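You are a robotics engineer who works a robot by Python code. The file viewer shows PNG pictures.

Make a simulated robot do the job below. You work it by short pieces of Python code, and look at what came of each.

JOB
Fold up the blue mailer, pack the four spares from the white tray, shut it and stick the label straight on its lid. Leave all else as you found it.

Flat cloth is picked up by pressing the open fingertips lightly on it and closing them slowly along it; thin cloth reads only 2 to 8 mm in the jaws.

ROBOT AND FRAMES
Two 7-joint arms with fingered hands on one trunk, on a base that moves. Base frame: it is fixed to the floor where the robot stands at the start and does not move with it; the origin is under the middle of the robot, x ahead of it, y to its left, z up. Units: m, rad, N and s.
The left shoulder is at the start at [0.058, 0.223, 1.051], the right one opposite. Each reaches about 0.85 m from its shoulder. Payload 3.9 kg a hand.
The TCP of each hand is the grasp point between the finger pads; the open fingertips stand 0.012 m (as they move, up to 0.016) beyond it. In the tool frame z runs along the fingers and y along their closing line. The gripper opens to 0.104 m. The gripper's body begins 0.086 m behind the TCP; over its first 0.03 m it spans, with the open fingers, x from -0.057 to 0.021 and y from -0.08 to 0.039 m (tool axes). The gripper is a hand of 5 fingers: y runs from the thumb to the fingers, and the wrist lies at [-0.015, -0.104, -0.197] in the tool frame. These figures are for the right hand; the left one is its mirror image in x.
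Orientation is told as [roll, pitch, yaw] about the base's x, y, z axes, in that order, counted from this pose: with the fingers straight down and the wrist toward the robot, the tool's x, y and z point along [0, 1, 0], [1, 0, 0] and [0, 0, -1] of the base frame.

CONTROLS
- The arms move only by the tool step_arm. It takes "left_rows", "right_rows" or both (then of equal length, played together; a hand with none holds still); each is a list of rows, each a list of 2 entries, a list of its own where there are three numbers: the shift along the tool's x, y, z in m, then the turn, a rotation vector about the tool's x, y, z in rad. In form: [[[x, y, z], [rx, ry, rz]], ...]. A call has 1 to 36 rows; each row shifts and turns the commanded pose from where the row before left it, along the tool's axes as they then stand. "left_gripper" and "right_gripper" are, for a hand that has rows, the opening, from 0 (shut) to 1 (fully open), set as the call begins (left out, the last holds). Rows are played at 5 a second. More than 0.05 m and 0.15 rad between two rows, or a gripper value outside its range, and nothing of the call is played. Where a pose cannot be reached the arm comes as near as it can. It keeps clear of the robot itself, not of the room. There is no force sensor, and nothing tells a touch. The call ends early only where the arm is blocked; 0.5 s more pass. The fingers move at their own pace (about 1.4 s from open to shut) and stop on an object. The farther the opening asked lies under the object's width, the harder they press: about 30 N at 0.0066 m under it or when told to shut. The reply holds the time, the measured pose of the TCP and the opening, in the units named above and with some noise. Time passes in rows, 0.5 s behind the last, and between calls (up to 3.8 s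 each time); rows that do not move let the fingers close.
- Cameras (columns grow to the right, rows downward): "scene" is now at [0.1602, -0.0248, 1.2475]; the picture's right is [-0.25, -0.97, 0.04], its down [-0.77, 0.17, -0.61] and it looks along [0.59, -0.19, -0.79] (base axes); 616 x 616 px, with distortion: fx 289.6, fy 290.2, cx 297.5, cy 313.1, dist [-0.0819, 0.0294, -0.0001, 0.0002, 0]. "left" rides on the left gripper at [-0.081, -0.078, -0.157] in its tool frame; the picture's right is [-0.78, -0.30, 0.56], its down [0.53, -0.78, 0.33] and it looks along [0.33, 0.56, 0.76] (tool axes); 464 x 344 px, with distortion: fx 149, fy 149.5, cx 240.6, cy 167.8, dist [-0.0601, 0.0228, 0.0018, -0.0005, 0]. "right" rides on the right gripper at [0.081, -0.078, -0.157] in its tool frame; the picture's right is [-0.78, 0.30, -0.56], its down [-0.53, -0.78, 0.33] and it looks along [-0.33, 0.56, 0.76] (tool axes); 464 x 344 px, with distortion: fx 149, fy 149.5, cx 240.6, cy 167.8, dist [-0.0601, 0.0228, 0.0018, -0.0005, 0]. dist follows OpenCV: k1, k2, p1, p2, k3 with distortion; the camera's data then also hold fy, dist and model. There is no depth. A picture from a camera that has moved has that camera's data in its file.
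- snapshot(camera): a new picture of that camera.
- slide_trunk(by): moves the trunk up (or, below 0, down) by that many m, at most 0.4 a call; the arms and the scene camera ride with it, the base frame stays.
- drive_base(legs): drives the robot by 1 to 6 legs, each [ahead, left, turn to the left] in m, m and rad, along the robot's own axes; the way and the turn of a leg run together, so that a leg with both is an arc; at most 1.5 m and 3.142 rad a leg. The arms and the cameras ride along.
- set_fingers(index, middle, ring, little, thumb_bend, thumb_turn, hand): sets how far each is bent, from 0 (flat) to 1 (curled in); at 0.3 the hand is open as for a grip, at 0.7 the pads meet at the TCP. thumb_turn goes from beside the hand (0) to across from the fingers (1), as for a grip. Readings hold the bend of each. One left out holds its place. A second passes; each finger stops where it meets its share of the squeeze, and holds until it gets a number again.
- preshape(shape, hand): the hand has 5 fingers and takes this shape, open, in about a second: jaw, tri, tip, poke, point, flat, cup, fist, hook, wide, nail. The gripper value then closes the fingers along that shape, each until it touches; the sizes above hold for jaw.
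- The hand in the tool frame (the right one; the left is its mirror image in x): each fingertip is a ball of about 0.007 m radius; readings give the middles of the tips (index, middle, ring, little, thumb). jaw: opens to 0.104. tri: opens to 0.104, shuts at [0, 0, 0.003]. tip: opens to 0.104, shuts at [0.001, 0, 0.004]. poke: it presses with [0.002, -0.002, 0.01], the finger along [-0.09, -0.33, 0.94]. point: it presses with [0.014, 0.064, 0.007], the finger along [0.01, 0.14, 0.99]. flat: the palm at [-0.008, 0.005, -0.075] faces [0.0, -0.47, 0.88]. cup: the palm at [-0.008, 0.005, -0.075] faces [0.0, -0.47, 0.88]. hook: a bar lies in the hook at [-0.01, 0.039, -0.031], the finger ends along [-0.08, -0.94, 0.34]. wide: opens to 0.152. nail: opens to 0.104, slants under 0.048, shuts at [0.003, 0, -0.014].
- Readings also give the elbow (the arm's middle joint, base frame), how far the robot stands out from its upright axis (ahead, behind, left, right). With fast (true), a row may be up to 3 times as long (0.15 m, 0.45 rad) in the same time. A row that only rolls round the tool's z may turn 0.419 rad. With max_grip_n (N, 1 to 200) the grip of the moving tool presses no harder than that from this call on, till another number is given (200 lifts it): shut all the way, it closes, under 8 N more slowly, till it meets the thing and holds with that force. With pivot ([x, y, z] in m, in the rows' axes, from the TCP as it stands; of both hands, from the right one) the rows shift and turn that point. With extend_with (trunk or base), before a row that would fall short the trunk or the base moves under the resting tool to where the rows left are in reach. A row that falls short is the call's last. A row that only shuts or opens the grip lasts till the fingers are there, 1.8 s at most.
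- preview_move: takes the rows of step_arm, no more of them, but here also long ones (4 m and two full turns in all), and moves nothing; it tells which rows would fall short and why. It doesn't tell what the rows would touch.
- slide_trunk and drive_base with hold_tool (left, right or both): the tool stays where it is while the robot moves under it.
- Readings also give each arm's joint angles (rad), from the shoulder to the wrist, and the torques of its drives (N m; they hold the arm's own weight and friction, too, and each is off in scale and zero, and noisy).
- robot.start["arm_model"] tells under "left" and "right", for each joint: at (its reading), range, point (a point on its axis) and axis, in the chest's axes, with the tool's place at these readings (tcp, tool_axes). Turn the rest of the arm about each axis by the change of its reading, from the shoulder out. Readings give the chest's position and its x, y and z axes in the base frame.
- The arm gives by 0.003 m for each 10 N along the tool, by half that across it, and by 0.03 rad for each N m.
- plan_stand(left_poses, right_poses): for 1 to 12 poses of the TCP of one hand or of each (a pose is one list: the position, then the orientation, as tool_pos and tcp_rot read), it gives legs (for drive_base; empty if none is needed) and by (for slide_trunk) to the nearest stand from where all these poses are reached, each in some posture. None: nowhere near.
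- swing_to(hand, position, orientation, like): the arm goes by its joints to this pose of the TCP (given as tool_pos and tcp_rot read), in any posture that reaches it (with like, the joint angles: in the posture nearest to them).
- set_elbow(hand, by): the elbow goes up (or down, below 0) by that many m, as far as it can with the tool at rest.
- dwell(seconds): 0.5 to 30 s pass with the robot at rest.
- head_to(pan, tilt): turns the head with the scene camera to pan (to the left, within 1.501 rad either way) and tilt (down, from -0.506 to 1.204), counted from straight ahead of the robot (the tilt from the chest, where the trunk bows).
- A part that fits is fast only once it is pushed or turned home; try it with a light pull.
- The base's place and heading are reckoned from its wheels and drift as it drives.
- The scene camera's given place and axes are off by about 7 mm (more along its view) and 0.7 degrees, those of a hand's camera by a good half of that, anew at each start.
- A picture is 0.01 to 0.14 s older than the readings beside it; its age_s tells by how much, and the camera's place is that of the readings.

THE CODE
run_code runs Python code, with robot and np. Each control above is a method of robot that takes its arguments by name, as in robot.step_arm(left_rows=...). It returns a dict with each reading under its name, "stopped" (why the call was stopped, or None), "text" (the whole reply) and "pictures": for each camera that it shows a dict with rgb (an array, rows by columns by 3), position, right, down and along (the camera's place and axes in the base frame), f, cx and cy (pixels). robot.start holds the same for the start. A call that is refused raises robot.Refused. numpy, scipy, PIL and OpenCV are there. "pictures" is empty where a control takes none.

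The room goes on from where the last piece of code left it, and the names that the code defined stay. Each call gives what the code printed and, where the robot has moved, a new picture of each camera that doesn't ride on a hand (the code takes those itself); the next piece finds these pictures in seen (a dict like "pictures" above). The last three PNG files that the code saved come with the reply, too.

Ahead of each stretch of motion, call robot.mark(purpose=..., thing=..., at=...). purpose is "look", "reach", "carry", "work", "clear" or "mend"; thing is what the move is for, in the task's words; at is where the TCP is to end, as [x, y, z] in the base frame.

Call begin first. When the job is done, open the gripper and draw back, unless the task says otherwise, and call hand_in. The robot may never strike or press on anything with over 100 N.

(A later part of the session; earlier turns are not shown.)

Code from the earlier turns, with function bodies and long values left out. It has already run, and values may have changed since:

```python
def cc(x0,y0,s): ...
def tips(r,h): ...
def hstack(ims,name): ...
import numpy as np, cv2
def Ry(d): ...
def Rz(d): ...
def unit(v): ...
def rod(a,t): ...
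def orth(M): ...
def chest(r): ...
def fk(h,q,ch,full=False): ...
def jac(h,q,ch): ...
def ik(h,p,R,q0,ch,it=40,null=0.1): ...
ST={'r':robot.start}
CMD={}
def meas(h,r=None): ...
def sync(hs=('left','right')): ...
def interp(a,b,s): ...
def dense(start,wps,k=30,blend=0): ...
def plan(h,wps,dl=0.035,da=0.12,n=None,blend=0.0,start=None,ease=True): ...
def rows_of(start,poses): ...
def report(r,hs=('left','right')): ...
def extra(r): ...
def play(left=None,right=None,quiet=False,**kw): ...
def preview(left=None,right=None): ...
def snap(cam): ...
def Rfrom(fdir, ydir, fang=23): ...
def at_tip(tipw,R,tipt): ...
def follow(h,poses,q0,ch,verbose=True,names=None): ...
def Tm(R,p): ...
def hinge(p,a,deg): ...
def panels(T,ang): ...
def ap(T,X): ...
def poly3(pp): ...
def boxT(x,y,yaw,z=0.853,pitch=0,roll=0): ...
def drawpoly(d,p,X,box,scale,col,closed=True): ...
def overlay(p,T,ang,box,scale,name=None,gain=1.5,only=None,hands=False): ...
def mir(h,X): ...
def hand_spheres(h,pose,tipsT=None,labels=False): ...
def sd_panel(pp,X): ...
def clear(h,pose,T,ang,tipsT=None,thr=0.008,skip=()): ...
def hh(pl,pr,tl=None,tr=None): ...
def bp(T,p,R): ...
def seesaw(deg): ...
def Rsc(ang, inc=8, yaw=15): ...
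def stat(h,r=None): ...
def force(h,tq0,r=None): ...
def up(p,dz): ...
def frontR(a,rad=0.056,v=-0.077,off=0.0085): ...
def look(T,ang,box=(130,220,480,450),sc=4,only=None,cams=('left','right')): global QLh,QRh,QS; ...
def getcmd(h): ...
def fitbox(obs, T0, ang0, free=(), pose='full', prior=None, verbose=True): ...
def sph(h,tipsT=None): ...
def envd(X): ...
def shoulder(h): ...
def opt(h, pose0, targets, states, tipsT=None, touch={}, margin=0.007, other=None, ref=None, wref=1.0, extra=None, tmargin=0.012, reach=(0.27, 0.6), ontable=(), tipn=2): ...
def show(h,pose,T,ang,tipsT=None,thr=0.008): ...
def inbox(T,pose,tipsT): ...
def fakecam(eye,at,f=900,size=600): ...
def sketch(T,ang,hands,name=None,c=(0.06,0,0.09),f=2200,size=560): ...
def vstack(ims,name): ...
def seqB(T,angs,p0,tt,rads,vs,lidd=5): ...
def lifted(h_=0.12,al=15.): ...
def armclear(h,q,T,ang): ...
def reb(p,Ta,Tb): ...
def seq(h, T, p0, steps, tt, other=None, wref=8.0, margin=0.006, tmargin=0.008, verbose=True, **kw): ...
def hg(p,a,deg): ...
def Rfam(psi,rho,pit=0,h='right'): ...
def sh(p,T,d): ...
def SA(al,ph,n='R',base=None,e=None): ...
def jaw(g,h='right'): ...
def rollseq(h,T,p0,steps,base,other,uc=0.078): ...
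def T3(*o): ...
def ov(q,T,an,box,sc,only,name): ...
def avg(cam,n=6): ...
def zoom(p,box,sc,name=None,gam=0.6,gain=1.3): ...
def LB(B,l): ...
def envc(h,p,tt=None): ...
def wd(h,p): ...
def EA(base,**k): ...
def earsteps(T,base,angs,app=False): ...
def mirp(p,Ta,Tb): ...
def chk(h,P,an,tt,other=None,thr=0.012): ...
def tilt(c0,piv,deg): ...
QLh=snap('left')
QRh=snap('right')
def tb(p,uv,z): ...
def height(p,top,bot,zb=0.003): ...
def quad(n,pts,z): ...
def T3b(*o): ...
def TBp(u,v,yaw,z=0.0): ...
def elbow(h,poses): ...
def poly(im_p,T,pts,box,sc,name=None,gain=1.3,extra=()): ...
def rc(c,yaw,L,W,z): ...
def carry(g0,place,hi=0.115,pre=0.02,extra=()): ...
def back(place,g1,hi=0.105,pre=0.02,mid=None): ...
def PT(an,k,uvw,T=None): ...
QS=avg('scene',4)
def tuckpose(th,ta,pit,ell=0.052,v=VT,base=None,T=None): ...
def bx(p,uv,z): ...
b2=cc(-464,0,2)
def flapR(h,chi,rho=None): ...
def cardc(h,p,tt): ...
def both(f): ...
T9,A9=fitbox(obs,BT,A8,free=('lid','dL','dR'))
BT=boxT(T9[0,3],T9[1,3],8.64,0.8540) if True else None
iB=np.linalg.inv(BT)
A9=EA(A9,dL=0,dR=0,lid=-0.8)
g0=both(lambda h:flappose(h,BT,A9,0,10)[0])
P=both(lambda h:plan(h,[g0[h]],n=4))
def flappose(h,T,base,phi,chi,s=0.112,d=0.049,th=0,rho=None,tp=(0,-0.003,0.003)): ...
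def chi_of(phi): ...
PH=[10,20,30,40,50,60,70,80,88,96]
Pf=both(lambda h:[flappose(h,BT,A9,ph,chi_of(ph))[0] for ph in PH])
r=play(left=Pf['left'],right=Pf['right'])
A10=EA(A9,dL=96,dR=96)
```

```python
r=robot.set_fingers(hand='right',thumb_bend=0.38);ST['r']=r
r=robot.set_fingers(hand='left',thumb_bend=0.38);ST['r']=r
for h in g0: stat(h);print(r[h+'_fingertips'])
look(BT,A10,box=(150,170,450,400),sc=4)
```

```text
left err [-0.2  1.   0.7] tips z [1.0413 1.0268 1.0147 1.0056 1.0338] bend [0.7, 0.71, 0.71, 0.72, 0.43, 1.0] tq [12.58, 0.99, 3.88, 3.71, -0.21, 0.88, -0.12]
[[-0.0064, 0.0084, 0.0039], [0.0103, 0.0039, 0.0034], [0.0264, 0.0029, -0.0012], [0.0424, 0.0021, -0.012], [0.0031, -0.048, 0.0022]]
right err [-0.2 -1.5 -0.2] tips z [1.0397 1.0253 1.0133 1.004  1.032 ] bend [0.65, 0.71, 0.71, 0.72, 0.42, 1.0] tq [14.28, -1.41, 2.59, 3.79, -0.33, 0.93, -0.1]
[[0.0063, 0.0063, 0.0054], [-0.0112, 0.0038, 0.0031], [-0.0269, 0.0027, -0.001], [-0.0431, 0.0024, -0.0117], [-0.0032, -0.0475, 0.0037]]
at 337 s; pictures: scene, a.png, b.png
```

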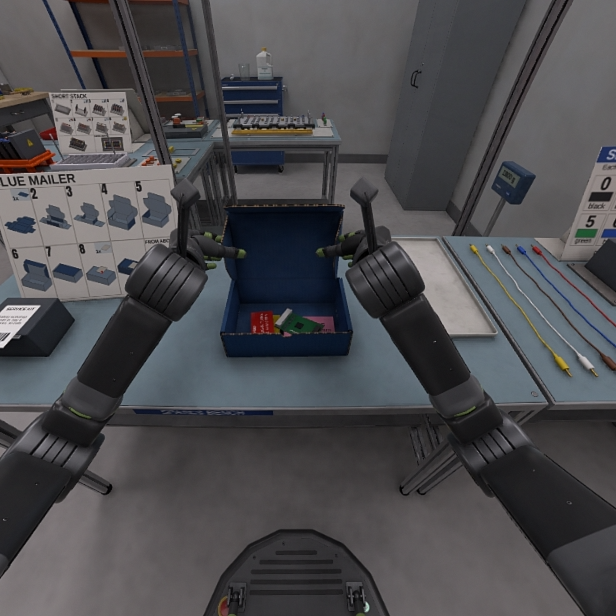

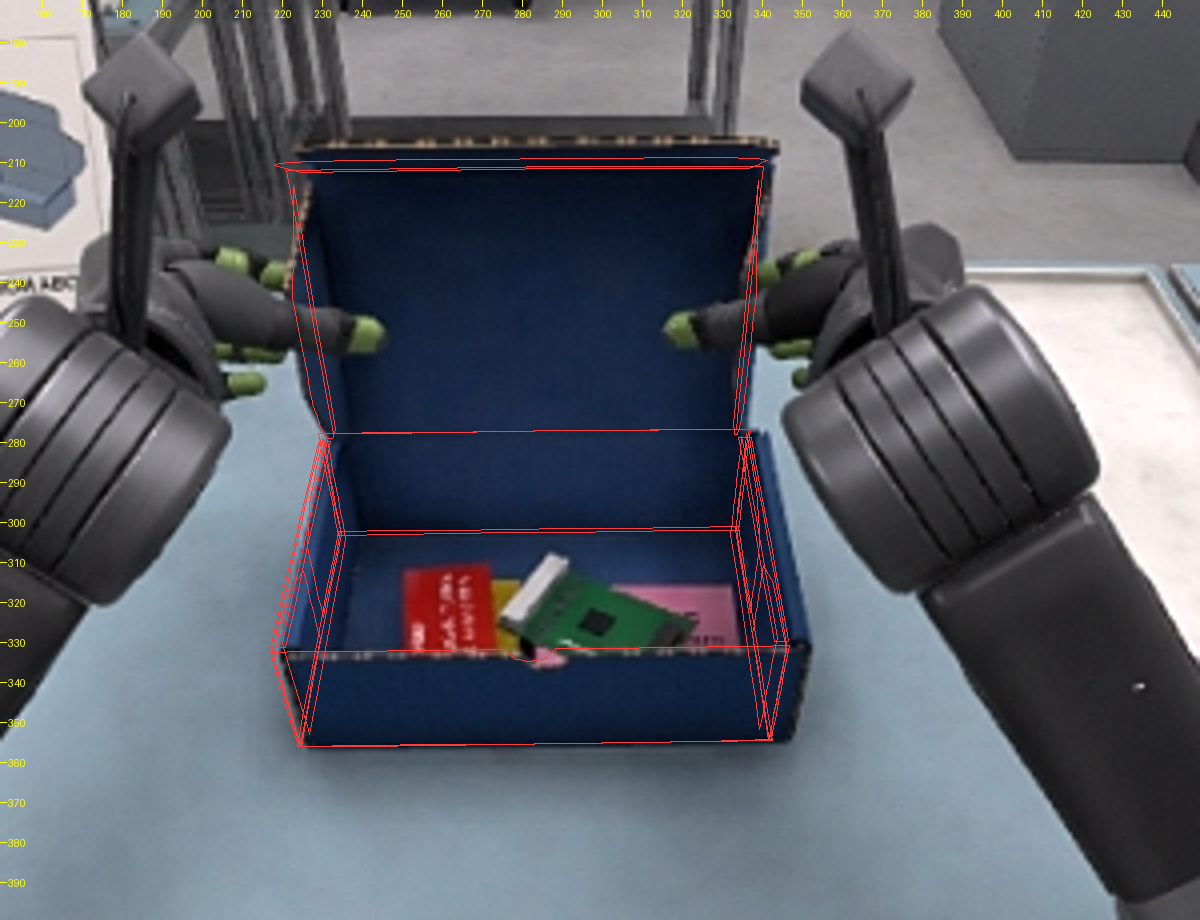

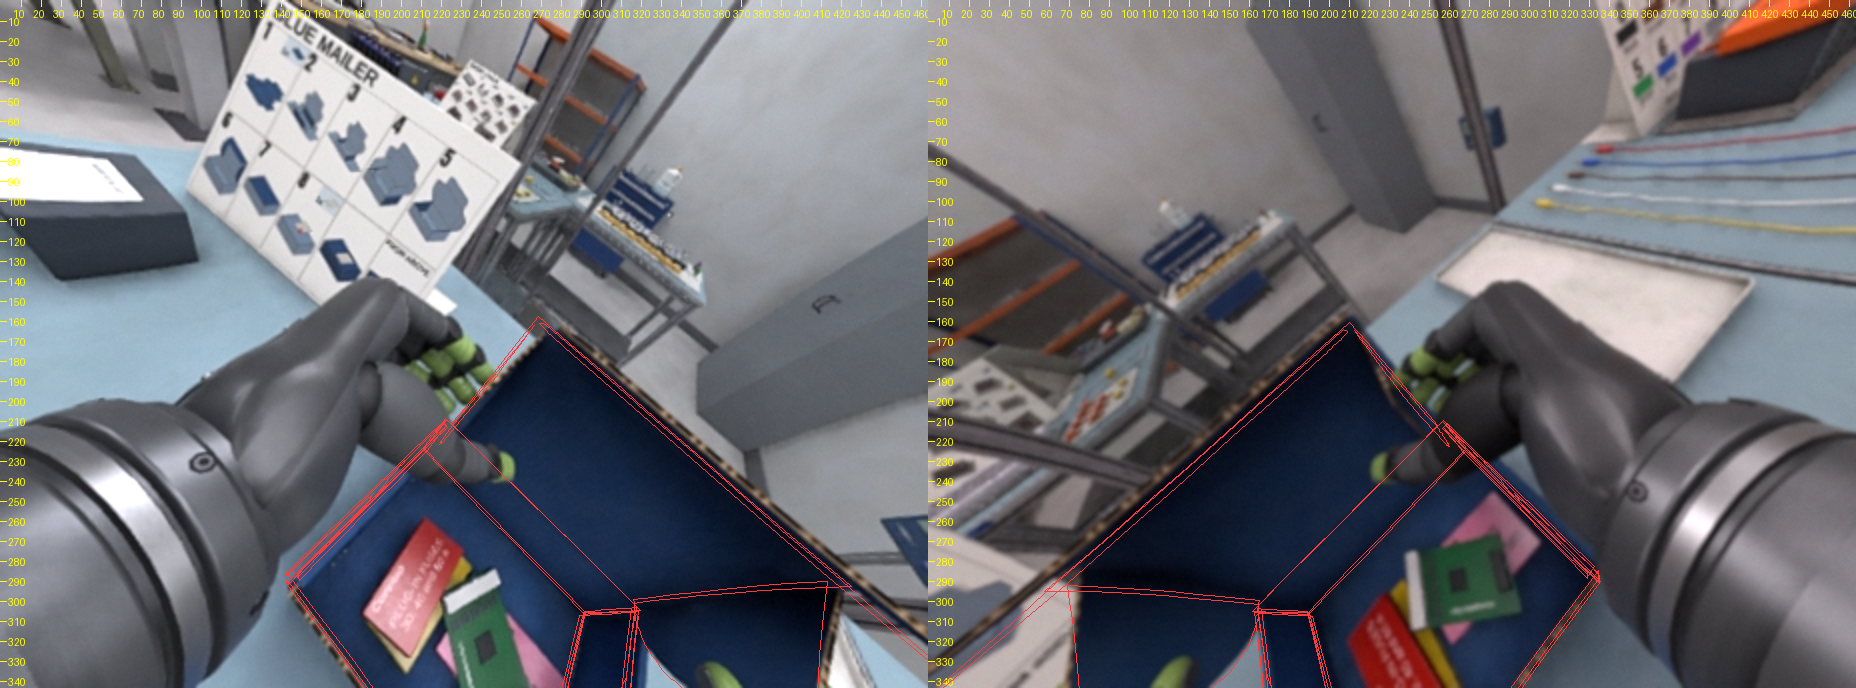

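```python
S=avg('scene',6);Ql=avg('left',4);Qr=avg('right',4)
zoom(S,(205,195,365,365),7,'a.png',gam=0.55,gain=1.4)
hstack([zoom(Ql,(130,150,464,344),3,None,gam=0.55,gain=1.4),zoom(Qr,(15,150,349,344),3,None,gam=0.55,gain=1.4)],'b.png')
for h in g0: print(h,ap(iB,tips(ST['r'],h)).round(4))
```

```text
left [[0.1279 0.1152 0.1943]
 [0.1186 0.1161 0.1798]
 [0.1084 0.1217 0.1677]
 [0.0938 0.1305 0.1586]
 [0.0915 0.0717 0.1868]]
right [[ 0.1274 -0.1132  0.1927]
 [ 0.1176 -0.1169  0.1783]
 [ 0.1079 -0.1222  0.1663]
 [ 0.0937 -0.1315  0.157 ]
 [ 0.0922 -0.0721  0.185 ]]
at 337 s; pictures: a.png
```

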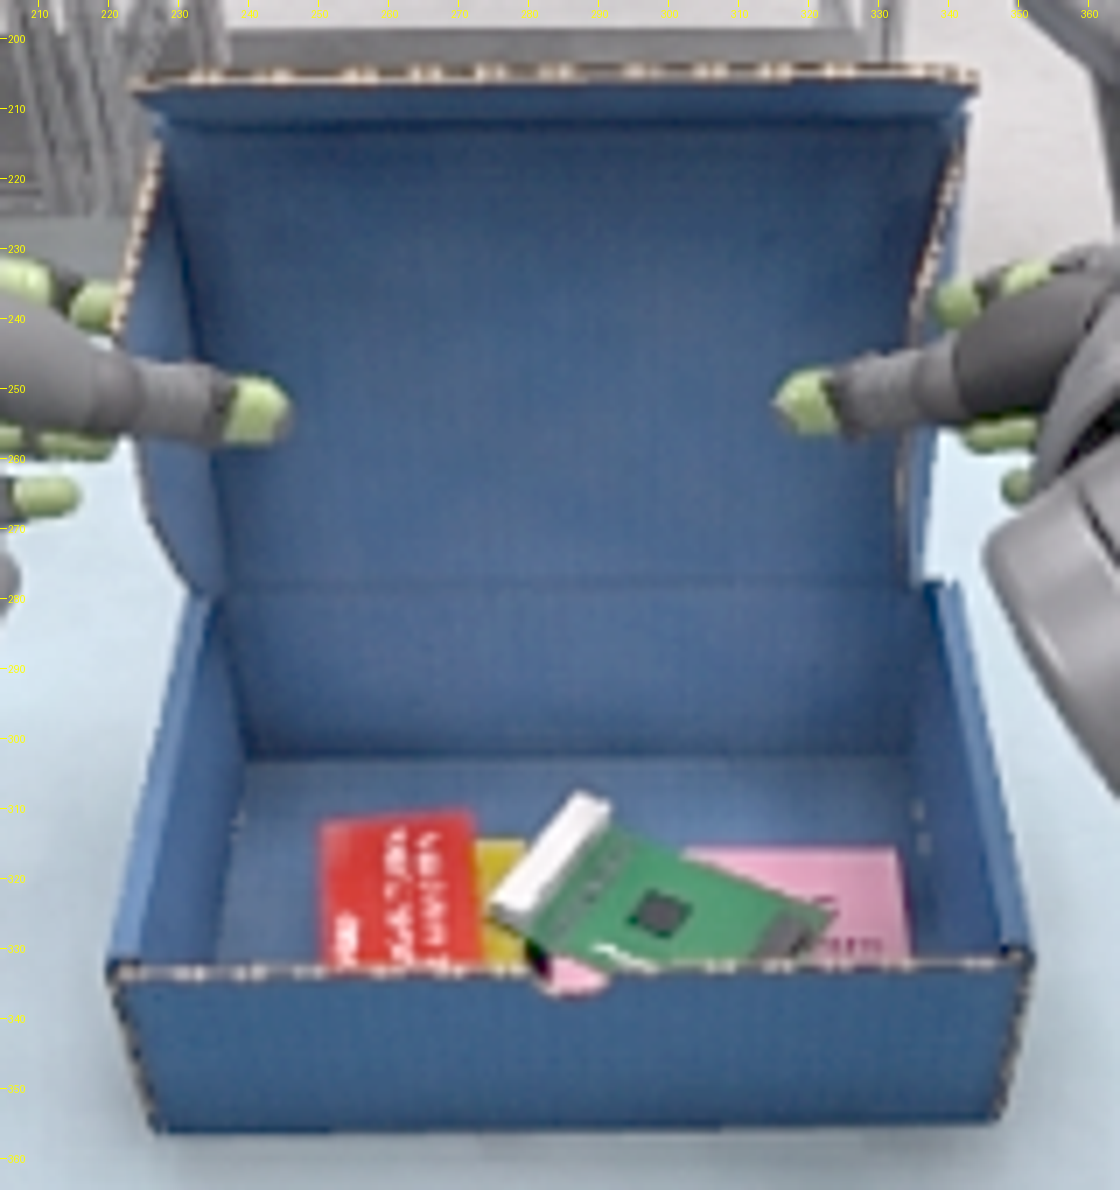

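```python
s=cc(205,195,7)
obs=[(S,'F',(-0.0735,0.124),s(108,978)),(S,'F',(-0.0735,-0.124),s(1033,962)),(S,'F',(0,0.124),s(155,1132)),(S,'F',(0,-0.124),s(1000,1120)),
(S,'lid',(0.236,0.1135),s(222,588)),(S,'lid',(0.236,-0.1135),s(925,578)),(S,'lid',(0.386,0.1135),s(158,125)),(S,'lid',(0.386,-0.1135),s(968,118)),
(S,'tuck',(0.452,0.103),s(135,88)),(S,'tuck',(0.452,-0.103),s(978,78)),(S,'dL',(0.356,0.1765),s(117,340)),(S,'dR',(0.356,-0.1765),s(915,330)),(S,'dL',(0.299,0.1765),s(143,505)),(S,'dR',(0.299,-0.1765),s(900,500))]
T10,A11=fitbox(obs,BT,A10,free=('lid','dL','dR'),pose='plane')
print(ap(iB,T10[:3,3]))
overlay(S,T10,A11,(205,195,365,365),6,'a.png')
hstack([overlay(q_,T10,A11,(0,100,464,344),2) for q_ in (Ql,Qr)],'b.png')
for h,k in (('left','dL'),('right','dR')):
    print(h,ap(np.linalg.inv(panels(T10,A11)[k][0]),tips(ST['r'],h)).round(4))
```

```text
pos [ 0.5791 -0.2028  0.854 ] rpy [0.  0.  8.7] {'lid': np.float64(-3.7), 'dL': np.float64(85.4), 'dR': np.float64(107.9)} res [-0.2 -1.1  0.3 -0.6 -0.1  0.4  0.   0.4 -0.2 -0.2  0.3  0.1 -1.   0.5  0.8  0.4  0.2 -0.1 -0.3  0.3 -0.5 -1.6  0.2 -2.3  0.5  1.8 -0.1  0.3]
[-0.0014 -0.0078  0.    ]
left [[ 0.3523  0.1578 -0.0073]
 [ 0.337   0.1658 -0.0076]
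 [ 0.324   0.1752 -0.0125]
 [ 0.3135  0.1895 -0.0202]
 [ 0.3414  0.1899  0.0388]]
right [[ 0.3505 -0.1582 -0.0076]
 [ 0.3353 -0.1651 -0.0137]
 [ 0.3225 -0.1716 -0.0213]
 [ 0.3119 -0.1814 -0.0343]
 [ 0.3396 -0.2034  0.021 ]]
at 337 s; pictures: a.png, b.png
```

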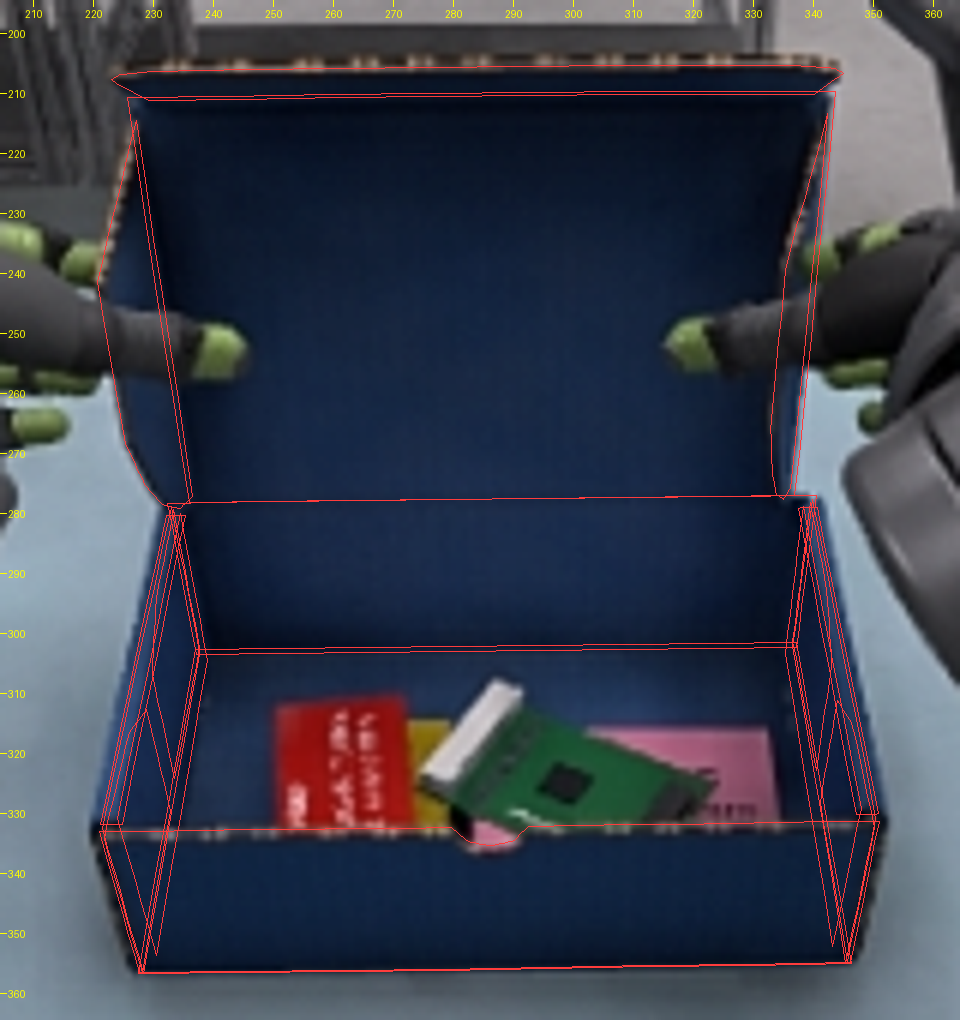

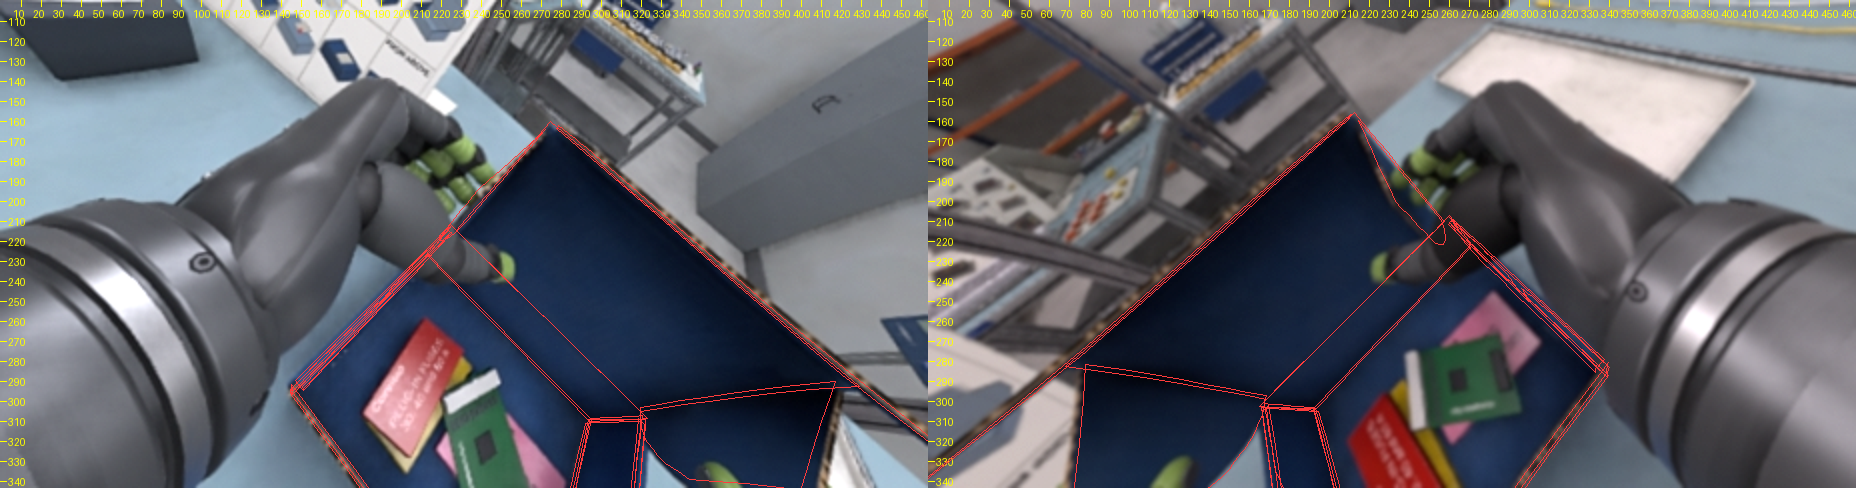

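```python
from scipy.spatial.transform import Rotation as Rot
BT=T10.copy();iB=np.linalg.inv(BT)
KK={'left':'dL','right':'dR'}
def rollpath(h,T,an0,steps,c0=None,R0h=None):
    tt=np.array(ST['r'][h+'_fingertips']);k=KK[h]
    Tp=panels(T,an0)[k][0];g=meas(h)
    c=ap(np.linalg.inv(Tp),g[0]+g[1]@tt[0]) if c0 is None else c0.copy()
    Rr=Tp[:3,:3].T@g[1];out=[]
    for an,R in steps:
        Tp=panels(T,an)[k][0];Rw=T[:3,:3]@R;Rn=Tp[:3,:3].T@Rw
        w=Rot.from_matrix(Rn@Rr.T).as_rotvec();c=c+0.007*np.cross(w,[0,0,-1.]);Rr=Rn
        cc_=c+np.array([0,0,0.0012])   # allow for the arm's give
        out.append((at_tip(ap(Tp,cc_),Rw,tt[0]),an,c.copy()))
    return out
l0=A11['lid']
st2=[]
for f in np.linspace(0,1,9)[1:]:
    st2.append((EA(A11,lid=l0+(8-l0)*f**2,dL=A11['dL']+(99-A11['dL'])*min(1,f*1.3),dR=A11['dR']+(102-A11['dR'])*min(1,f*1.3)),56+(8-56)*f))
st3=[(EA(A11,lid=th,dL=99,dR=102),8-8*min(1,(th-8)/25)) for th in (14,21,28,35,42,48,54,59)]
RP=both(lambda h:rollpath(h,BT,A11,[(an,flapR(h,chi)) for an,chi in st2+st3]))
for h in RP:
    tt=np.array(ST['r'][h+'_fingertips']);print(h)
    for p,an,c in RP[h]: print(round(an['lid']),ap(iB,p[0]).round(3),c.round(4),show(h,p,BT,an,tt,thr=0.015),round(envc(h,p,tt),3))
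rr=preview(left=[x[0] for x in RP['left']],right=[x[0] for x in RP['right']])
for h in RP: follow(h,[x[0] for x in RP[h]][3::4],ST['r'][h+'_joint angles'],chest(ST['r']))
```

```text
left
-4 [0.119 0.118 0.19 ] [ 0.3524  0.1568 -0.0073] dL:f0 -3 0.123
-3 [0.119 0.117 0.19 ] [ 0.3524  0.1558 -0.0073] dL:f0 -3 0.118
-2 [0.118 0.117 0.19 ] [ 0.3525  0.1548 -0.0073] dL:f0 -3 0.115
-1 [0.116 0.116 0.189] [ 0.3525  0.1538 -0.0073] dL:f0 -3 0.112
1 [0.114 0.116 0.188] [ 0.3526  0.1528 -0.0073] dL:f0 -3 0.109
3 [0.111 0.115 0.186] [ 0.3526  0.1518 -0.0073] dL:f0 -3 0.107
5 [0.107 0.116 0.185] [ 0.3526  0.1511 -0.0073] dL:f0 -3 0.103
8 [0.103 0.118 0.182] [ 0.3526  0.1503 -0.0073] dL:f0 -3 0.098
14 [0.092 0.118 0.177] [ 0.3527  0.1501 -0.0073] dL:f0 -3 0.103
21 [0.08  0.118 0.169] [ 0.3528  0.1498 -0.0073] dL:f0 -3 0.108
28 [0.069 0.119 0.159] [ 0.3528  0.1496 -0.0073] dL:f0 -3 0.111
35 [0.059 0.119 0.148] [ 0.3528  0.1494 -0.0073] dL:f0 -3 0.112
42 [0.05  0.119 0.136] [ 0.353   0.1494 -0.0073] dL:f0 -3 0.1
48 [0.044 0.119 0.125] [ 0.3531  0.1494 -0.0073] dL:f0 -3 0.089
54 [0.039 0.119 0.114] [ 0.3532  0.1494 -0.0073] dL:f0 -3 sL:f2 12 bL:f2 12 0.077
59 [0.036 0.119 0.103] [ 0.3533  0.1494 -0.0073] eFL:f2 9 dL:f0 -3 sL:f2 5 bL:f2 5 iL:f2 11 0.067
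right
-4 [ 0.119 -0.105  0.19 ] [ 0.3506 -0.1576 -0.0076] dR:f0 -3 0.152
-3 [ 0.119 -0.107  0.189] [ 0.3507 -0.157  -0.0076] dR:f0 -3 0.152
-2 [ 0.117 -0.109  0.189] [ 0.3508 -0.1564 -0.0076] dR:f0 -3 0.152
-1 [ 0.115 -0.111  0.188] [ 0.3509 -0.1558 -0.0076] dR:f0 -3 0.151
1 [ 0.113 -0.113  0.187] [ 0.3509 -0.1551 -0.0076] dR:f0 -3 0.15
3 [ 0.11  -0.115  0.186] [ 0.351  -0.1545 -0.0076] dR:f0 -3 0.148
5 [ 0.107 -0.116  0.184] [ 0.351  -0.1538 -0.0076] dR:f0 -3 0.147
8 [ 0.103 -0.117  0.181] [ 0.351  -0.1531 -0.0076] dR:f0 -3 0.144
14 [ 0.092 -0.117  0.175] [ 0.3511 -0.1528 -0.0076] dR:f0 -3 0.138
21 [ 0.08  -0.117  0.167] [ 0.3512 -0.1526 -0.0076] dR:f0 -3 0.13
28 [ 0.07  -0.118  0.157] [ 0.3513 -0.1523 -0.0076] dR:f0 -3 0.12
35 [ 0.06  -0.118  0.146] [ 0.3514 -0.1522 -0.0076] dR:f0 -3 0.109
42 [ 0.051 -0.118  0.134] [ 0.3516 -0.1522 -0.0076] dR:f0 -3 0.097
48 [ 0.045 -0.118  0.123] [ 0.3517 -0.1522 -0.0076] dR:f0 -3 0.086
54 [ 0.04  -0.118  0.111] [ 0.3519 -0.1522 -0.0076] eFR:f2 15 dR:f0 -3 sR:f2 10 bR:f2 10 iR:f2 14 0.074
59 [ 0.037 -0.118  0.101] [ 0.352  -0.1522 -0.0076] eFR:f2 6 dR:f0 -3 sR:f2 3 bR:f2 3 iR:f1 9 0.064
every row is in reach
left fingertips at the last pose, as now bent (base frame): [[0.605, -0.086, 0.962], [0.6, -0.078, 0.946], [0.597, -0.066, 0.934], [0.593, -0.05, 0.926], [0.549, -0.088, 0.952]]
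right fingertips at the last pose, as now bent (base frame): [[0.64, -0.306, 0.958], [0.638, -0.316, 0.944], [0.638, -0.327, 0.932], [0.641, -0.344, 0.923], [0.586, -0.32, 0.951]]
0 [ 0.79  0.56 -0.45  2.    0.48 -1.19  1.69] worst 0.0 elbow [0.28 0.13 0.94] wrist [ 0.48 -0.    1.12]
1 [ 0.84  0.7  -0.46  1.8   1.16 -0.95  1.14] worst 0.0 elbow [0.27 0.17 0.96] wrist [0.51 0.07 1.12]
2 [ 0.7   0.78 -0.43  1.85  1.35 -0.9   0.94] worst 0.0 elbow [0.23 0.19 0.95] wrist [0.49 0.09 1.08]
3 [ 0.55  0.81 -0.42  1.91  1.34 -0.8   0.9 ] worst 0.0 elbow [0.2  0.19 0.94] wrist [0.47 0.08 1.04]
0 [ 0.79  0.42 -0.44  1.97  0.42 -1.23  1.63] worst 0.0 elbow [ 0.4  -0.6   0.92] wrist [ 0.54 -0.42  1.12]
1 [ 0.83  0.58 -0.43  1.78  1.09 -1.01  1.12] worst 0.0 elbow [ 0.4  -0.64  0.95] wrist [ 0.6  -0.49  1.11]
2 [ 0.71  0.65 -0.41  1.83  1.28 -0.96  0.93] worst 0.0 elbow [ 0.37 -0.67  0.94] wrist [ 0.58 -0.51  1.08]
3 [ 0.57  0.68 -0.4   1.88  1.26 -0.87  0.89] worst 0.0 elbow [ 0.33 -0.68  0.92] wrist [ 0.56 -0.51  1.03]
at 337 s; pictures: scene
```

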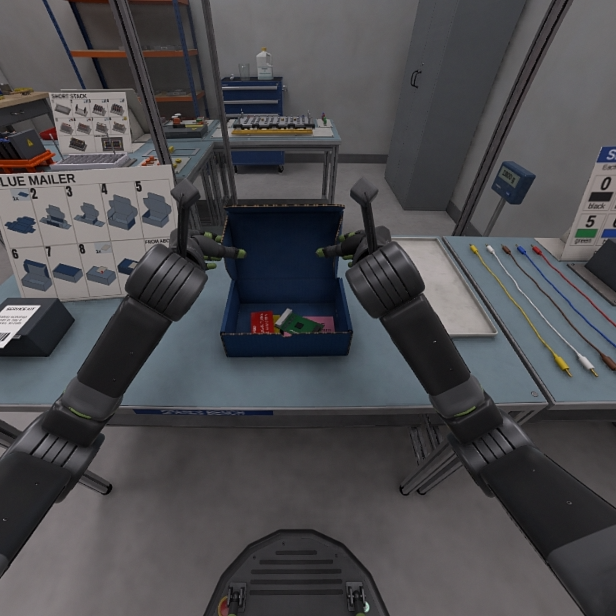

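```python
r=play(left=[x[0] for x in RP['left'][:8]],right=[x[0] for x in RP['right'][:8]])
for h in g0: stat(h)
look(BT,RP['left'][7][1],box=(190,185,390,365),sc=6)
```

```text
left pos [ 0.6633 -0.0696  1.036 ] err mm [ 0.1  1.4 -0.4] rot err [-0.001  0.004 -0.001] w 0.0439 q [0.838, 0.714, -0.463, 1.799, 1.168, -0.946, 1.141]
right pos [ 0.6991 -0.3031  1.0347] err mm [ 0.9 -0.4 -0.7] rot err [-0.001 -0.003 -0.003] w 0.04 q [0.834, 0.583, -0.433, 1.787, 1.075, -1.011, 1.127]
left err [ 0.1  1.4 -0.4] tips z [1.0328 1.0183 1.0062 0.9972 1.0233] bend [0.67, 0.71, 0.71, 0.72, 0.44, 1.0] tq [12.75, 3.92, 5.88, 4.09, 0.41, 1.02, -0.02]
right err [ 0.9 -0.4 -0.7] tips z [1.0304 1.0164 1.0044 0.9952 1.023 ] bend [0.66, 0.71, 0.71, 0.72, 0.42, 1.0] tq [14.73, 2.08, 4.43, 4.28, 0.18, 1.0, -0.01]
at 340 s; pictures: scene, a.png, b.png
```

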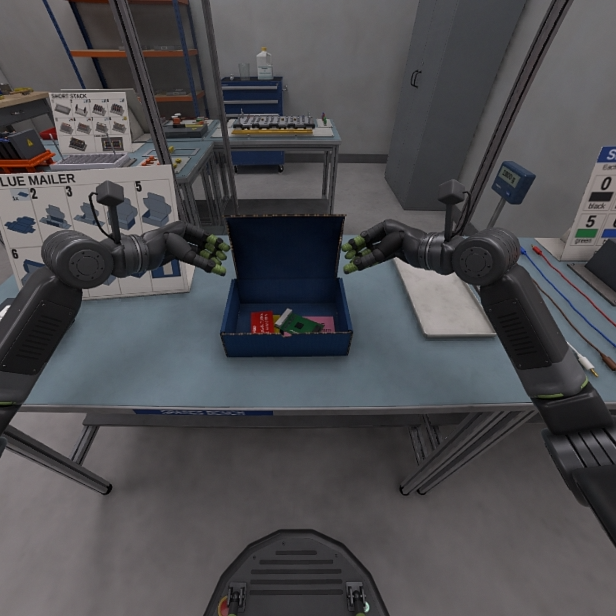

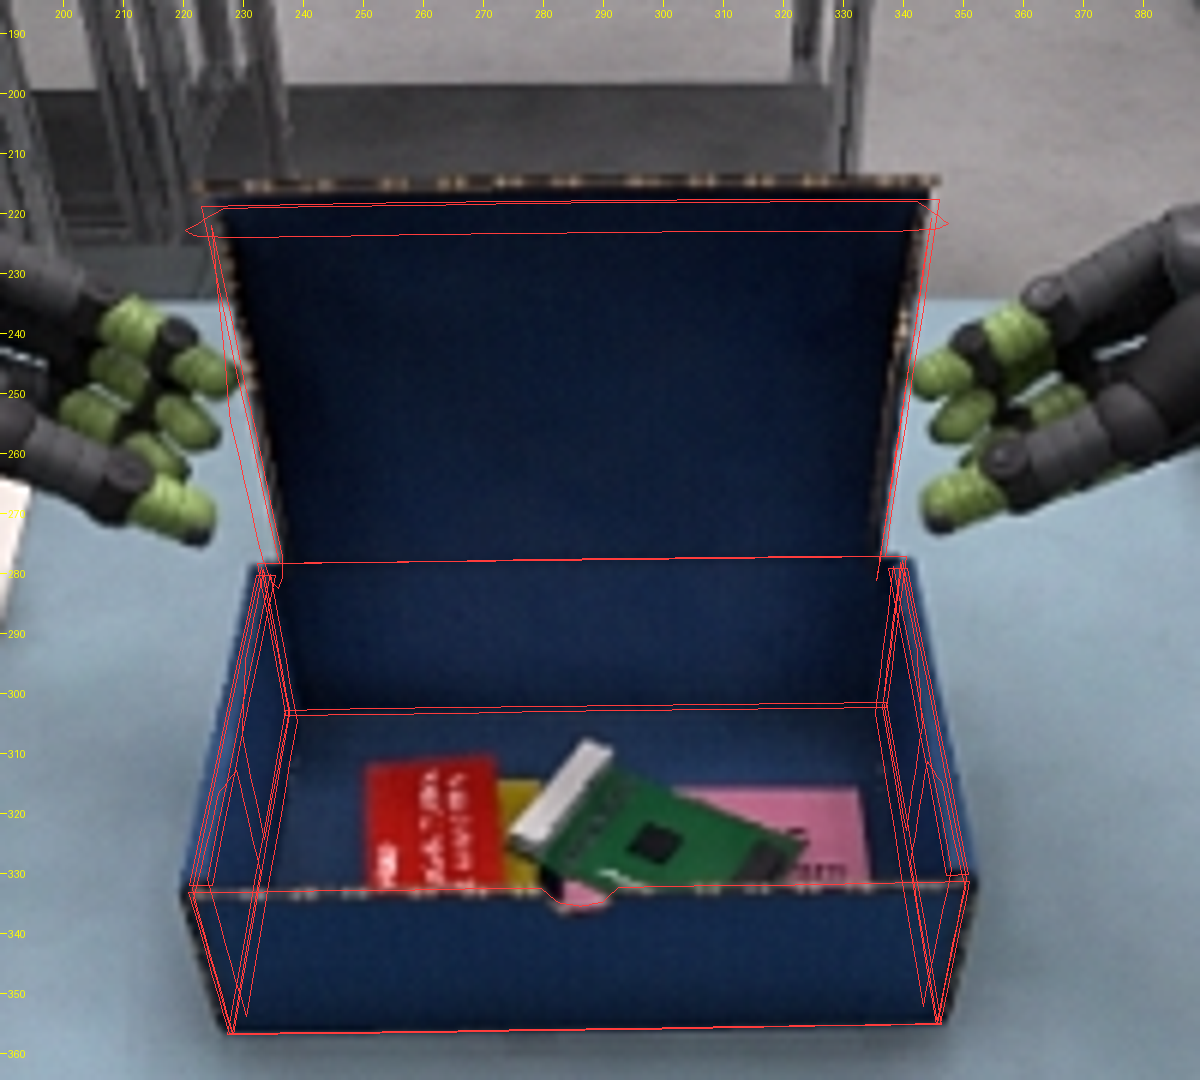

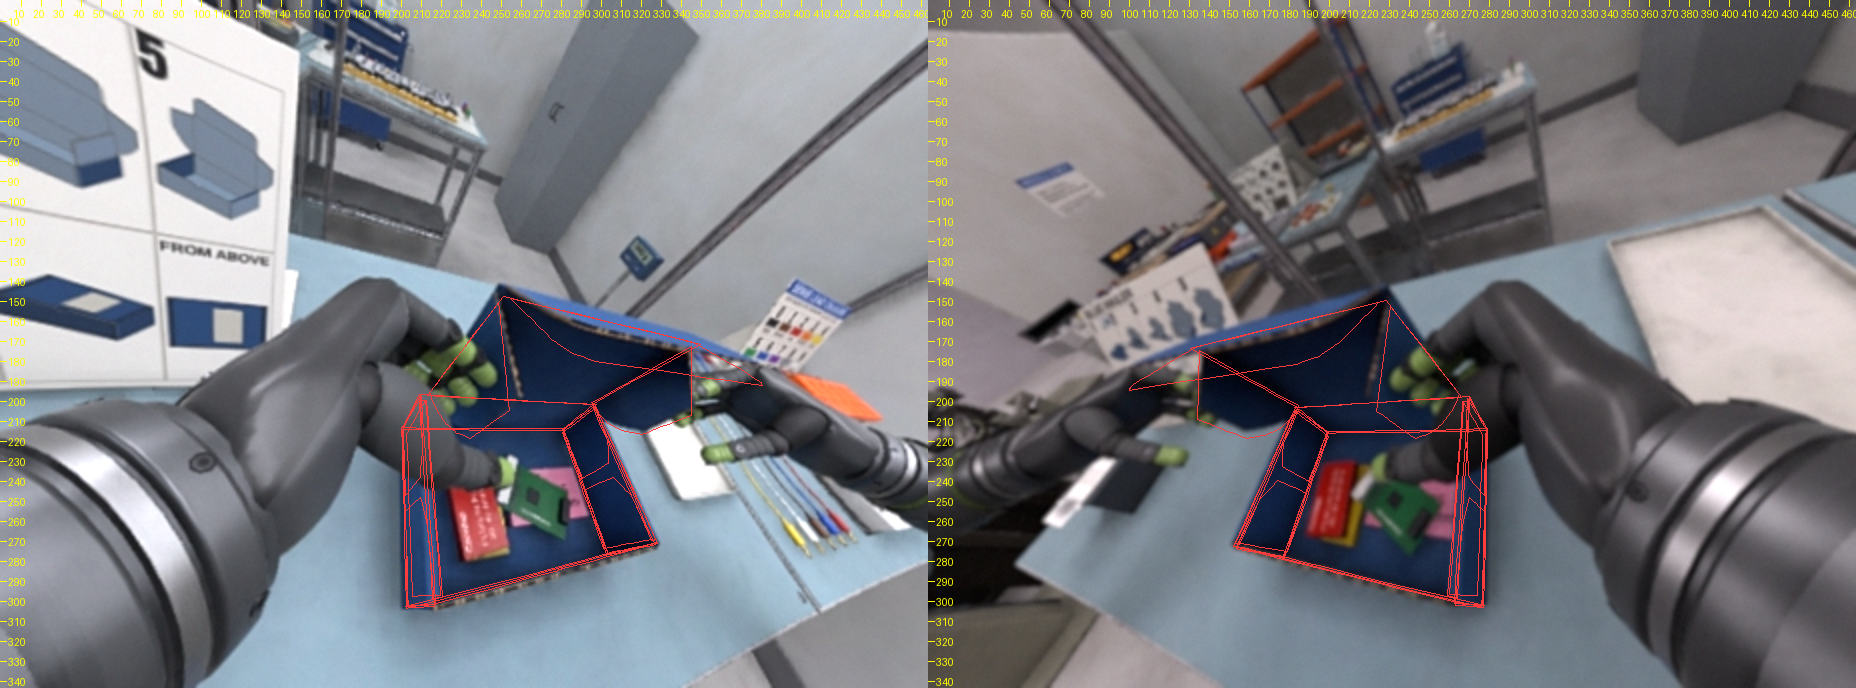

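```python
s=cc(190,185,6);b=cc(0,0,2)
obs=[(QS,'tuck',(0.452,0.103),s(197,186)),(QS,'tuck',(0.452,-0.103),s(938,180)),(QS,'dL',(0.356,0.1765),s(248,395)),(QS,'dR',(0.356,-0.1765),s(897,370)),
(QLh,'dL',(0.356,0.1765),b(521,397)),(QRh,'dR',(0.356,-0.1765),b2(1370,398)),(QLh,'lid',(0.39,0.1135),b(500,285)),(QRh,'lid',(0.39,-0.1135),b2(1390,288))]
_,A12=fitbox(obs,BT,RP['left'][7][1],free=('lid','dL','dR','tuck'),pose='none')
for h,k in KK.items(): print(h,ap(np.linalg.inv(panels(BT,A12)[k][0]),tips(ST['r'],h)).round(4)[:2])
```

```text
pos [ 0.5791 -0.2028  0.854 ] rpy [0.  0.  8.7] {'lid': np.float64(4.5), 'dL': np.float64(104.7), 'dR': np.float64(105.2), 'tuck': np.float64(59.1)} res [-0.4  0.1 -0.1 -0.1  0.8 -0.5 -1.3  2.5 -1.7 -0.9  1.  -0.5  0.3  0.2 -0.6  0.8]
left [[ 0.3496  0.1554 -0.0114]
 [ 0.3354  0.1602 -0.0218]]
right [[ 0.3473 -0.1594 -0.0116]
 [ 0.3335 -0.1605 -0.0214]]
at 340 s; pictures: none, as the robot has not moved
```

```python
st3=[(EA(A12,lid=th,dL=ph,dR=ph),8-8*min(1,(th-4)/28)) for th,ph in ((10,103),(17,101.5),(24,100),(31,100),(38,100),(44,100),(50,100),(55,100),(60,100))]
RP=both(lambda h:rollpath(h,BT,A12,[(an,flapR(h,chi)) for an,chi in st3]))
for h in RP:
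    tt=np.array(ST['r'][h+'_fingertips']);print(h,ap(iB,CMD[h][0]).round(4))
    for p,an,c in RP[h][::2]: print(round(an['lid']),ap(iB,p[0]).round(4),show(h,p,BT,an,tt,thr=0.012))
robot.mark(purpose='work',thing="mailer's lid",at=[float(x) for x in RP['right'][-1][0][0]])
r=play(left=[x[0] for x in RP['left']],right=[x[0] for x in RP['right']])
for h in g0: stat(h)
look(BT,RP['left'][-1][1],box=(190,215,390,385),sc=6)
```

```text
left [0.1032 0.1175 0.1824]
10 [0.0934 0.1193 0.1769] dL:f0 1
24 [0.0699 0.1223 0.1598] dL:f0 1
38 [0.0512 0.1227 0.1373] dL:f0 1
50 [0.0394 0.1227 0.1149] dL:f0 1
60 [0.0332 0.1227 0.0946] eFL:f2 8 dL:f0 1 sL:f1 2 bL:f1 3 iL:f1 6
right [ 0.1027 -0.1168  0.1814]
10 [ 0.0935 -0.1181  0.1753] dR:f0 1
24 [ 0.0708 -0.121   0.1574] dR:f0 1
38 [ 0.053  -0.1213  0.1344] dR:f0 1
50 [ 0.0421 -0.1213  0.1116] dR:f0 1 sR:f2 12 bR:f2 12
60 [ 0.0367 -0.1213  0.0912] F:t 10 eFR:f1 4 dR:f0 1 sR:f1 -2 bR:f1 -1 iR:f1 3
left pos [ 0.5932 -0.0747  0.9477] err mm [-0.1  1.8 -0.9] rot err [-0.004 -0.003 -0.   ] w 0.0447 q [0.513, 0.817, -0.401, 1.906, 1.365, -0.78, 0.853]
right pos [ 0.6342 -0.3173  0.9489] err mm [ 0.4 -0.2  3.7] rot err [-0.002 -0.003  0.001] w 0.0424 q [0.543, 0.674, -0.391, 1.883, 1.257, -0.869, 0.864]
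left err [-0.1  1.8 -0.9] tips z [0.9446 0.93   0.9179 0.9088 0.9348] bend [0.67, 0.71, 0.71, 0.72, 0.42, 1.0] tq [9.41, 7.53, 6.49, 4.13, 0.35, 0.92, -0.07]
right err [ 0.4 -0.2  3.7] tips z [0.9445 0.9301 0.9187 0.9094 0.9374] bend [0.66, 0.71, 0.71, 0.72, 0.35, 1.0] tq [10.96, 4.57, 4.2, 3.44, 0.12, 0.42, -0.18]
at 342 s; pictures: scene, a.png, b.png
```

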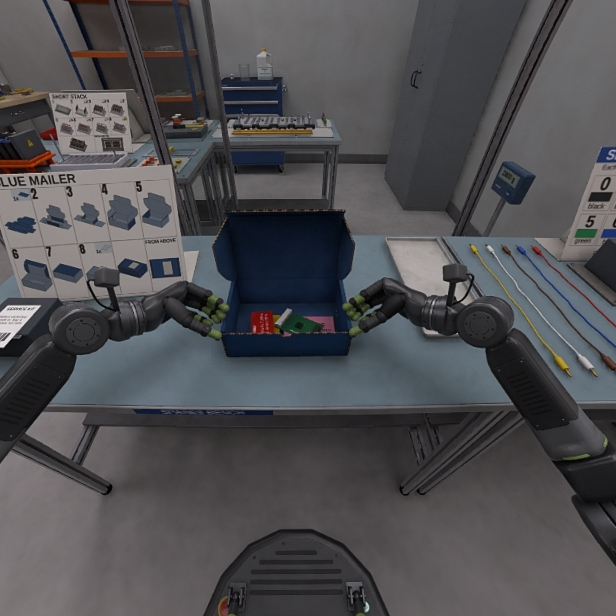

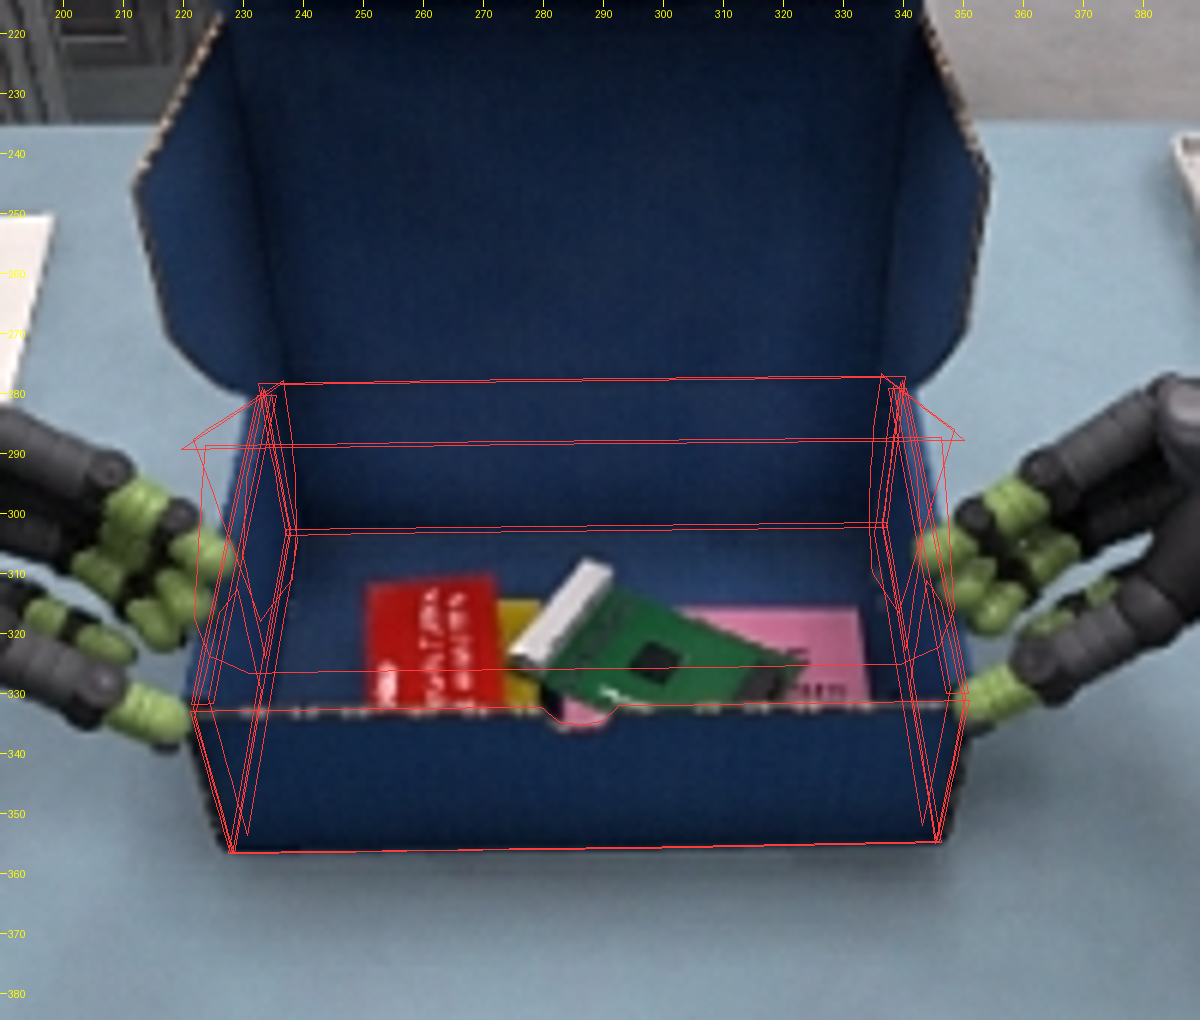

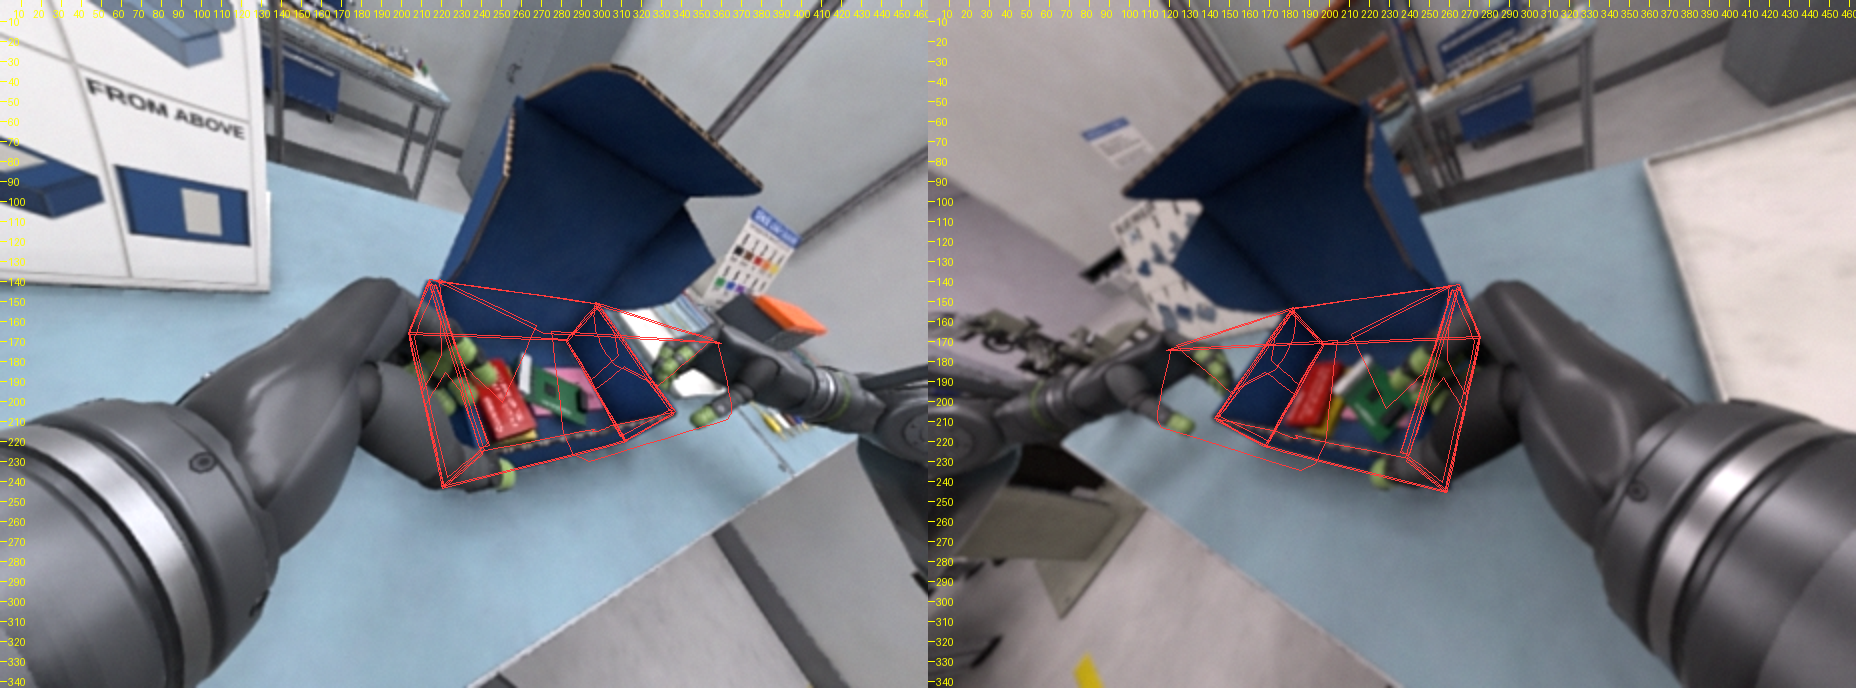

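```python
S=avg('scene',6)
zoom(S,(200,195,370,365),7,'a.png',gam=0.55,gain=1.4)
```

```text
at 342 s; pictures: a.png
```

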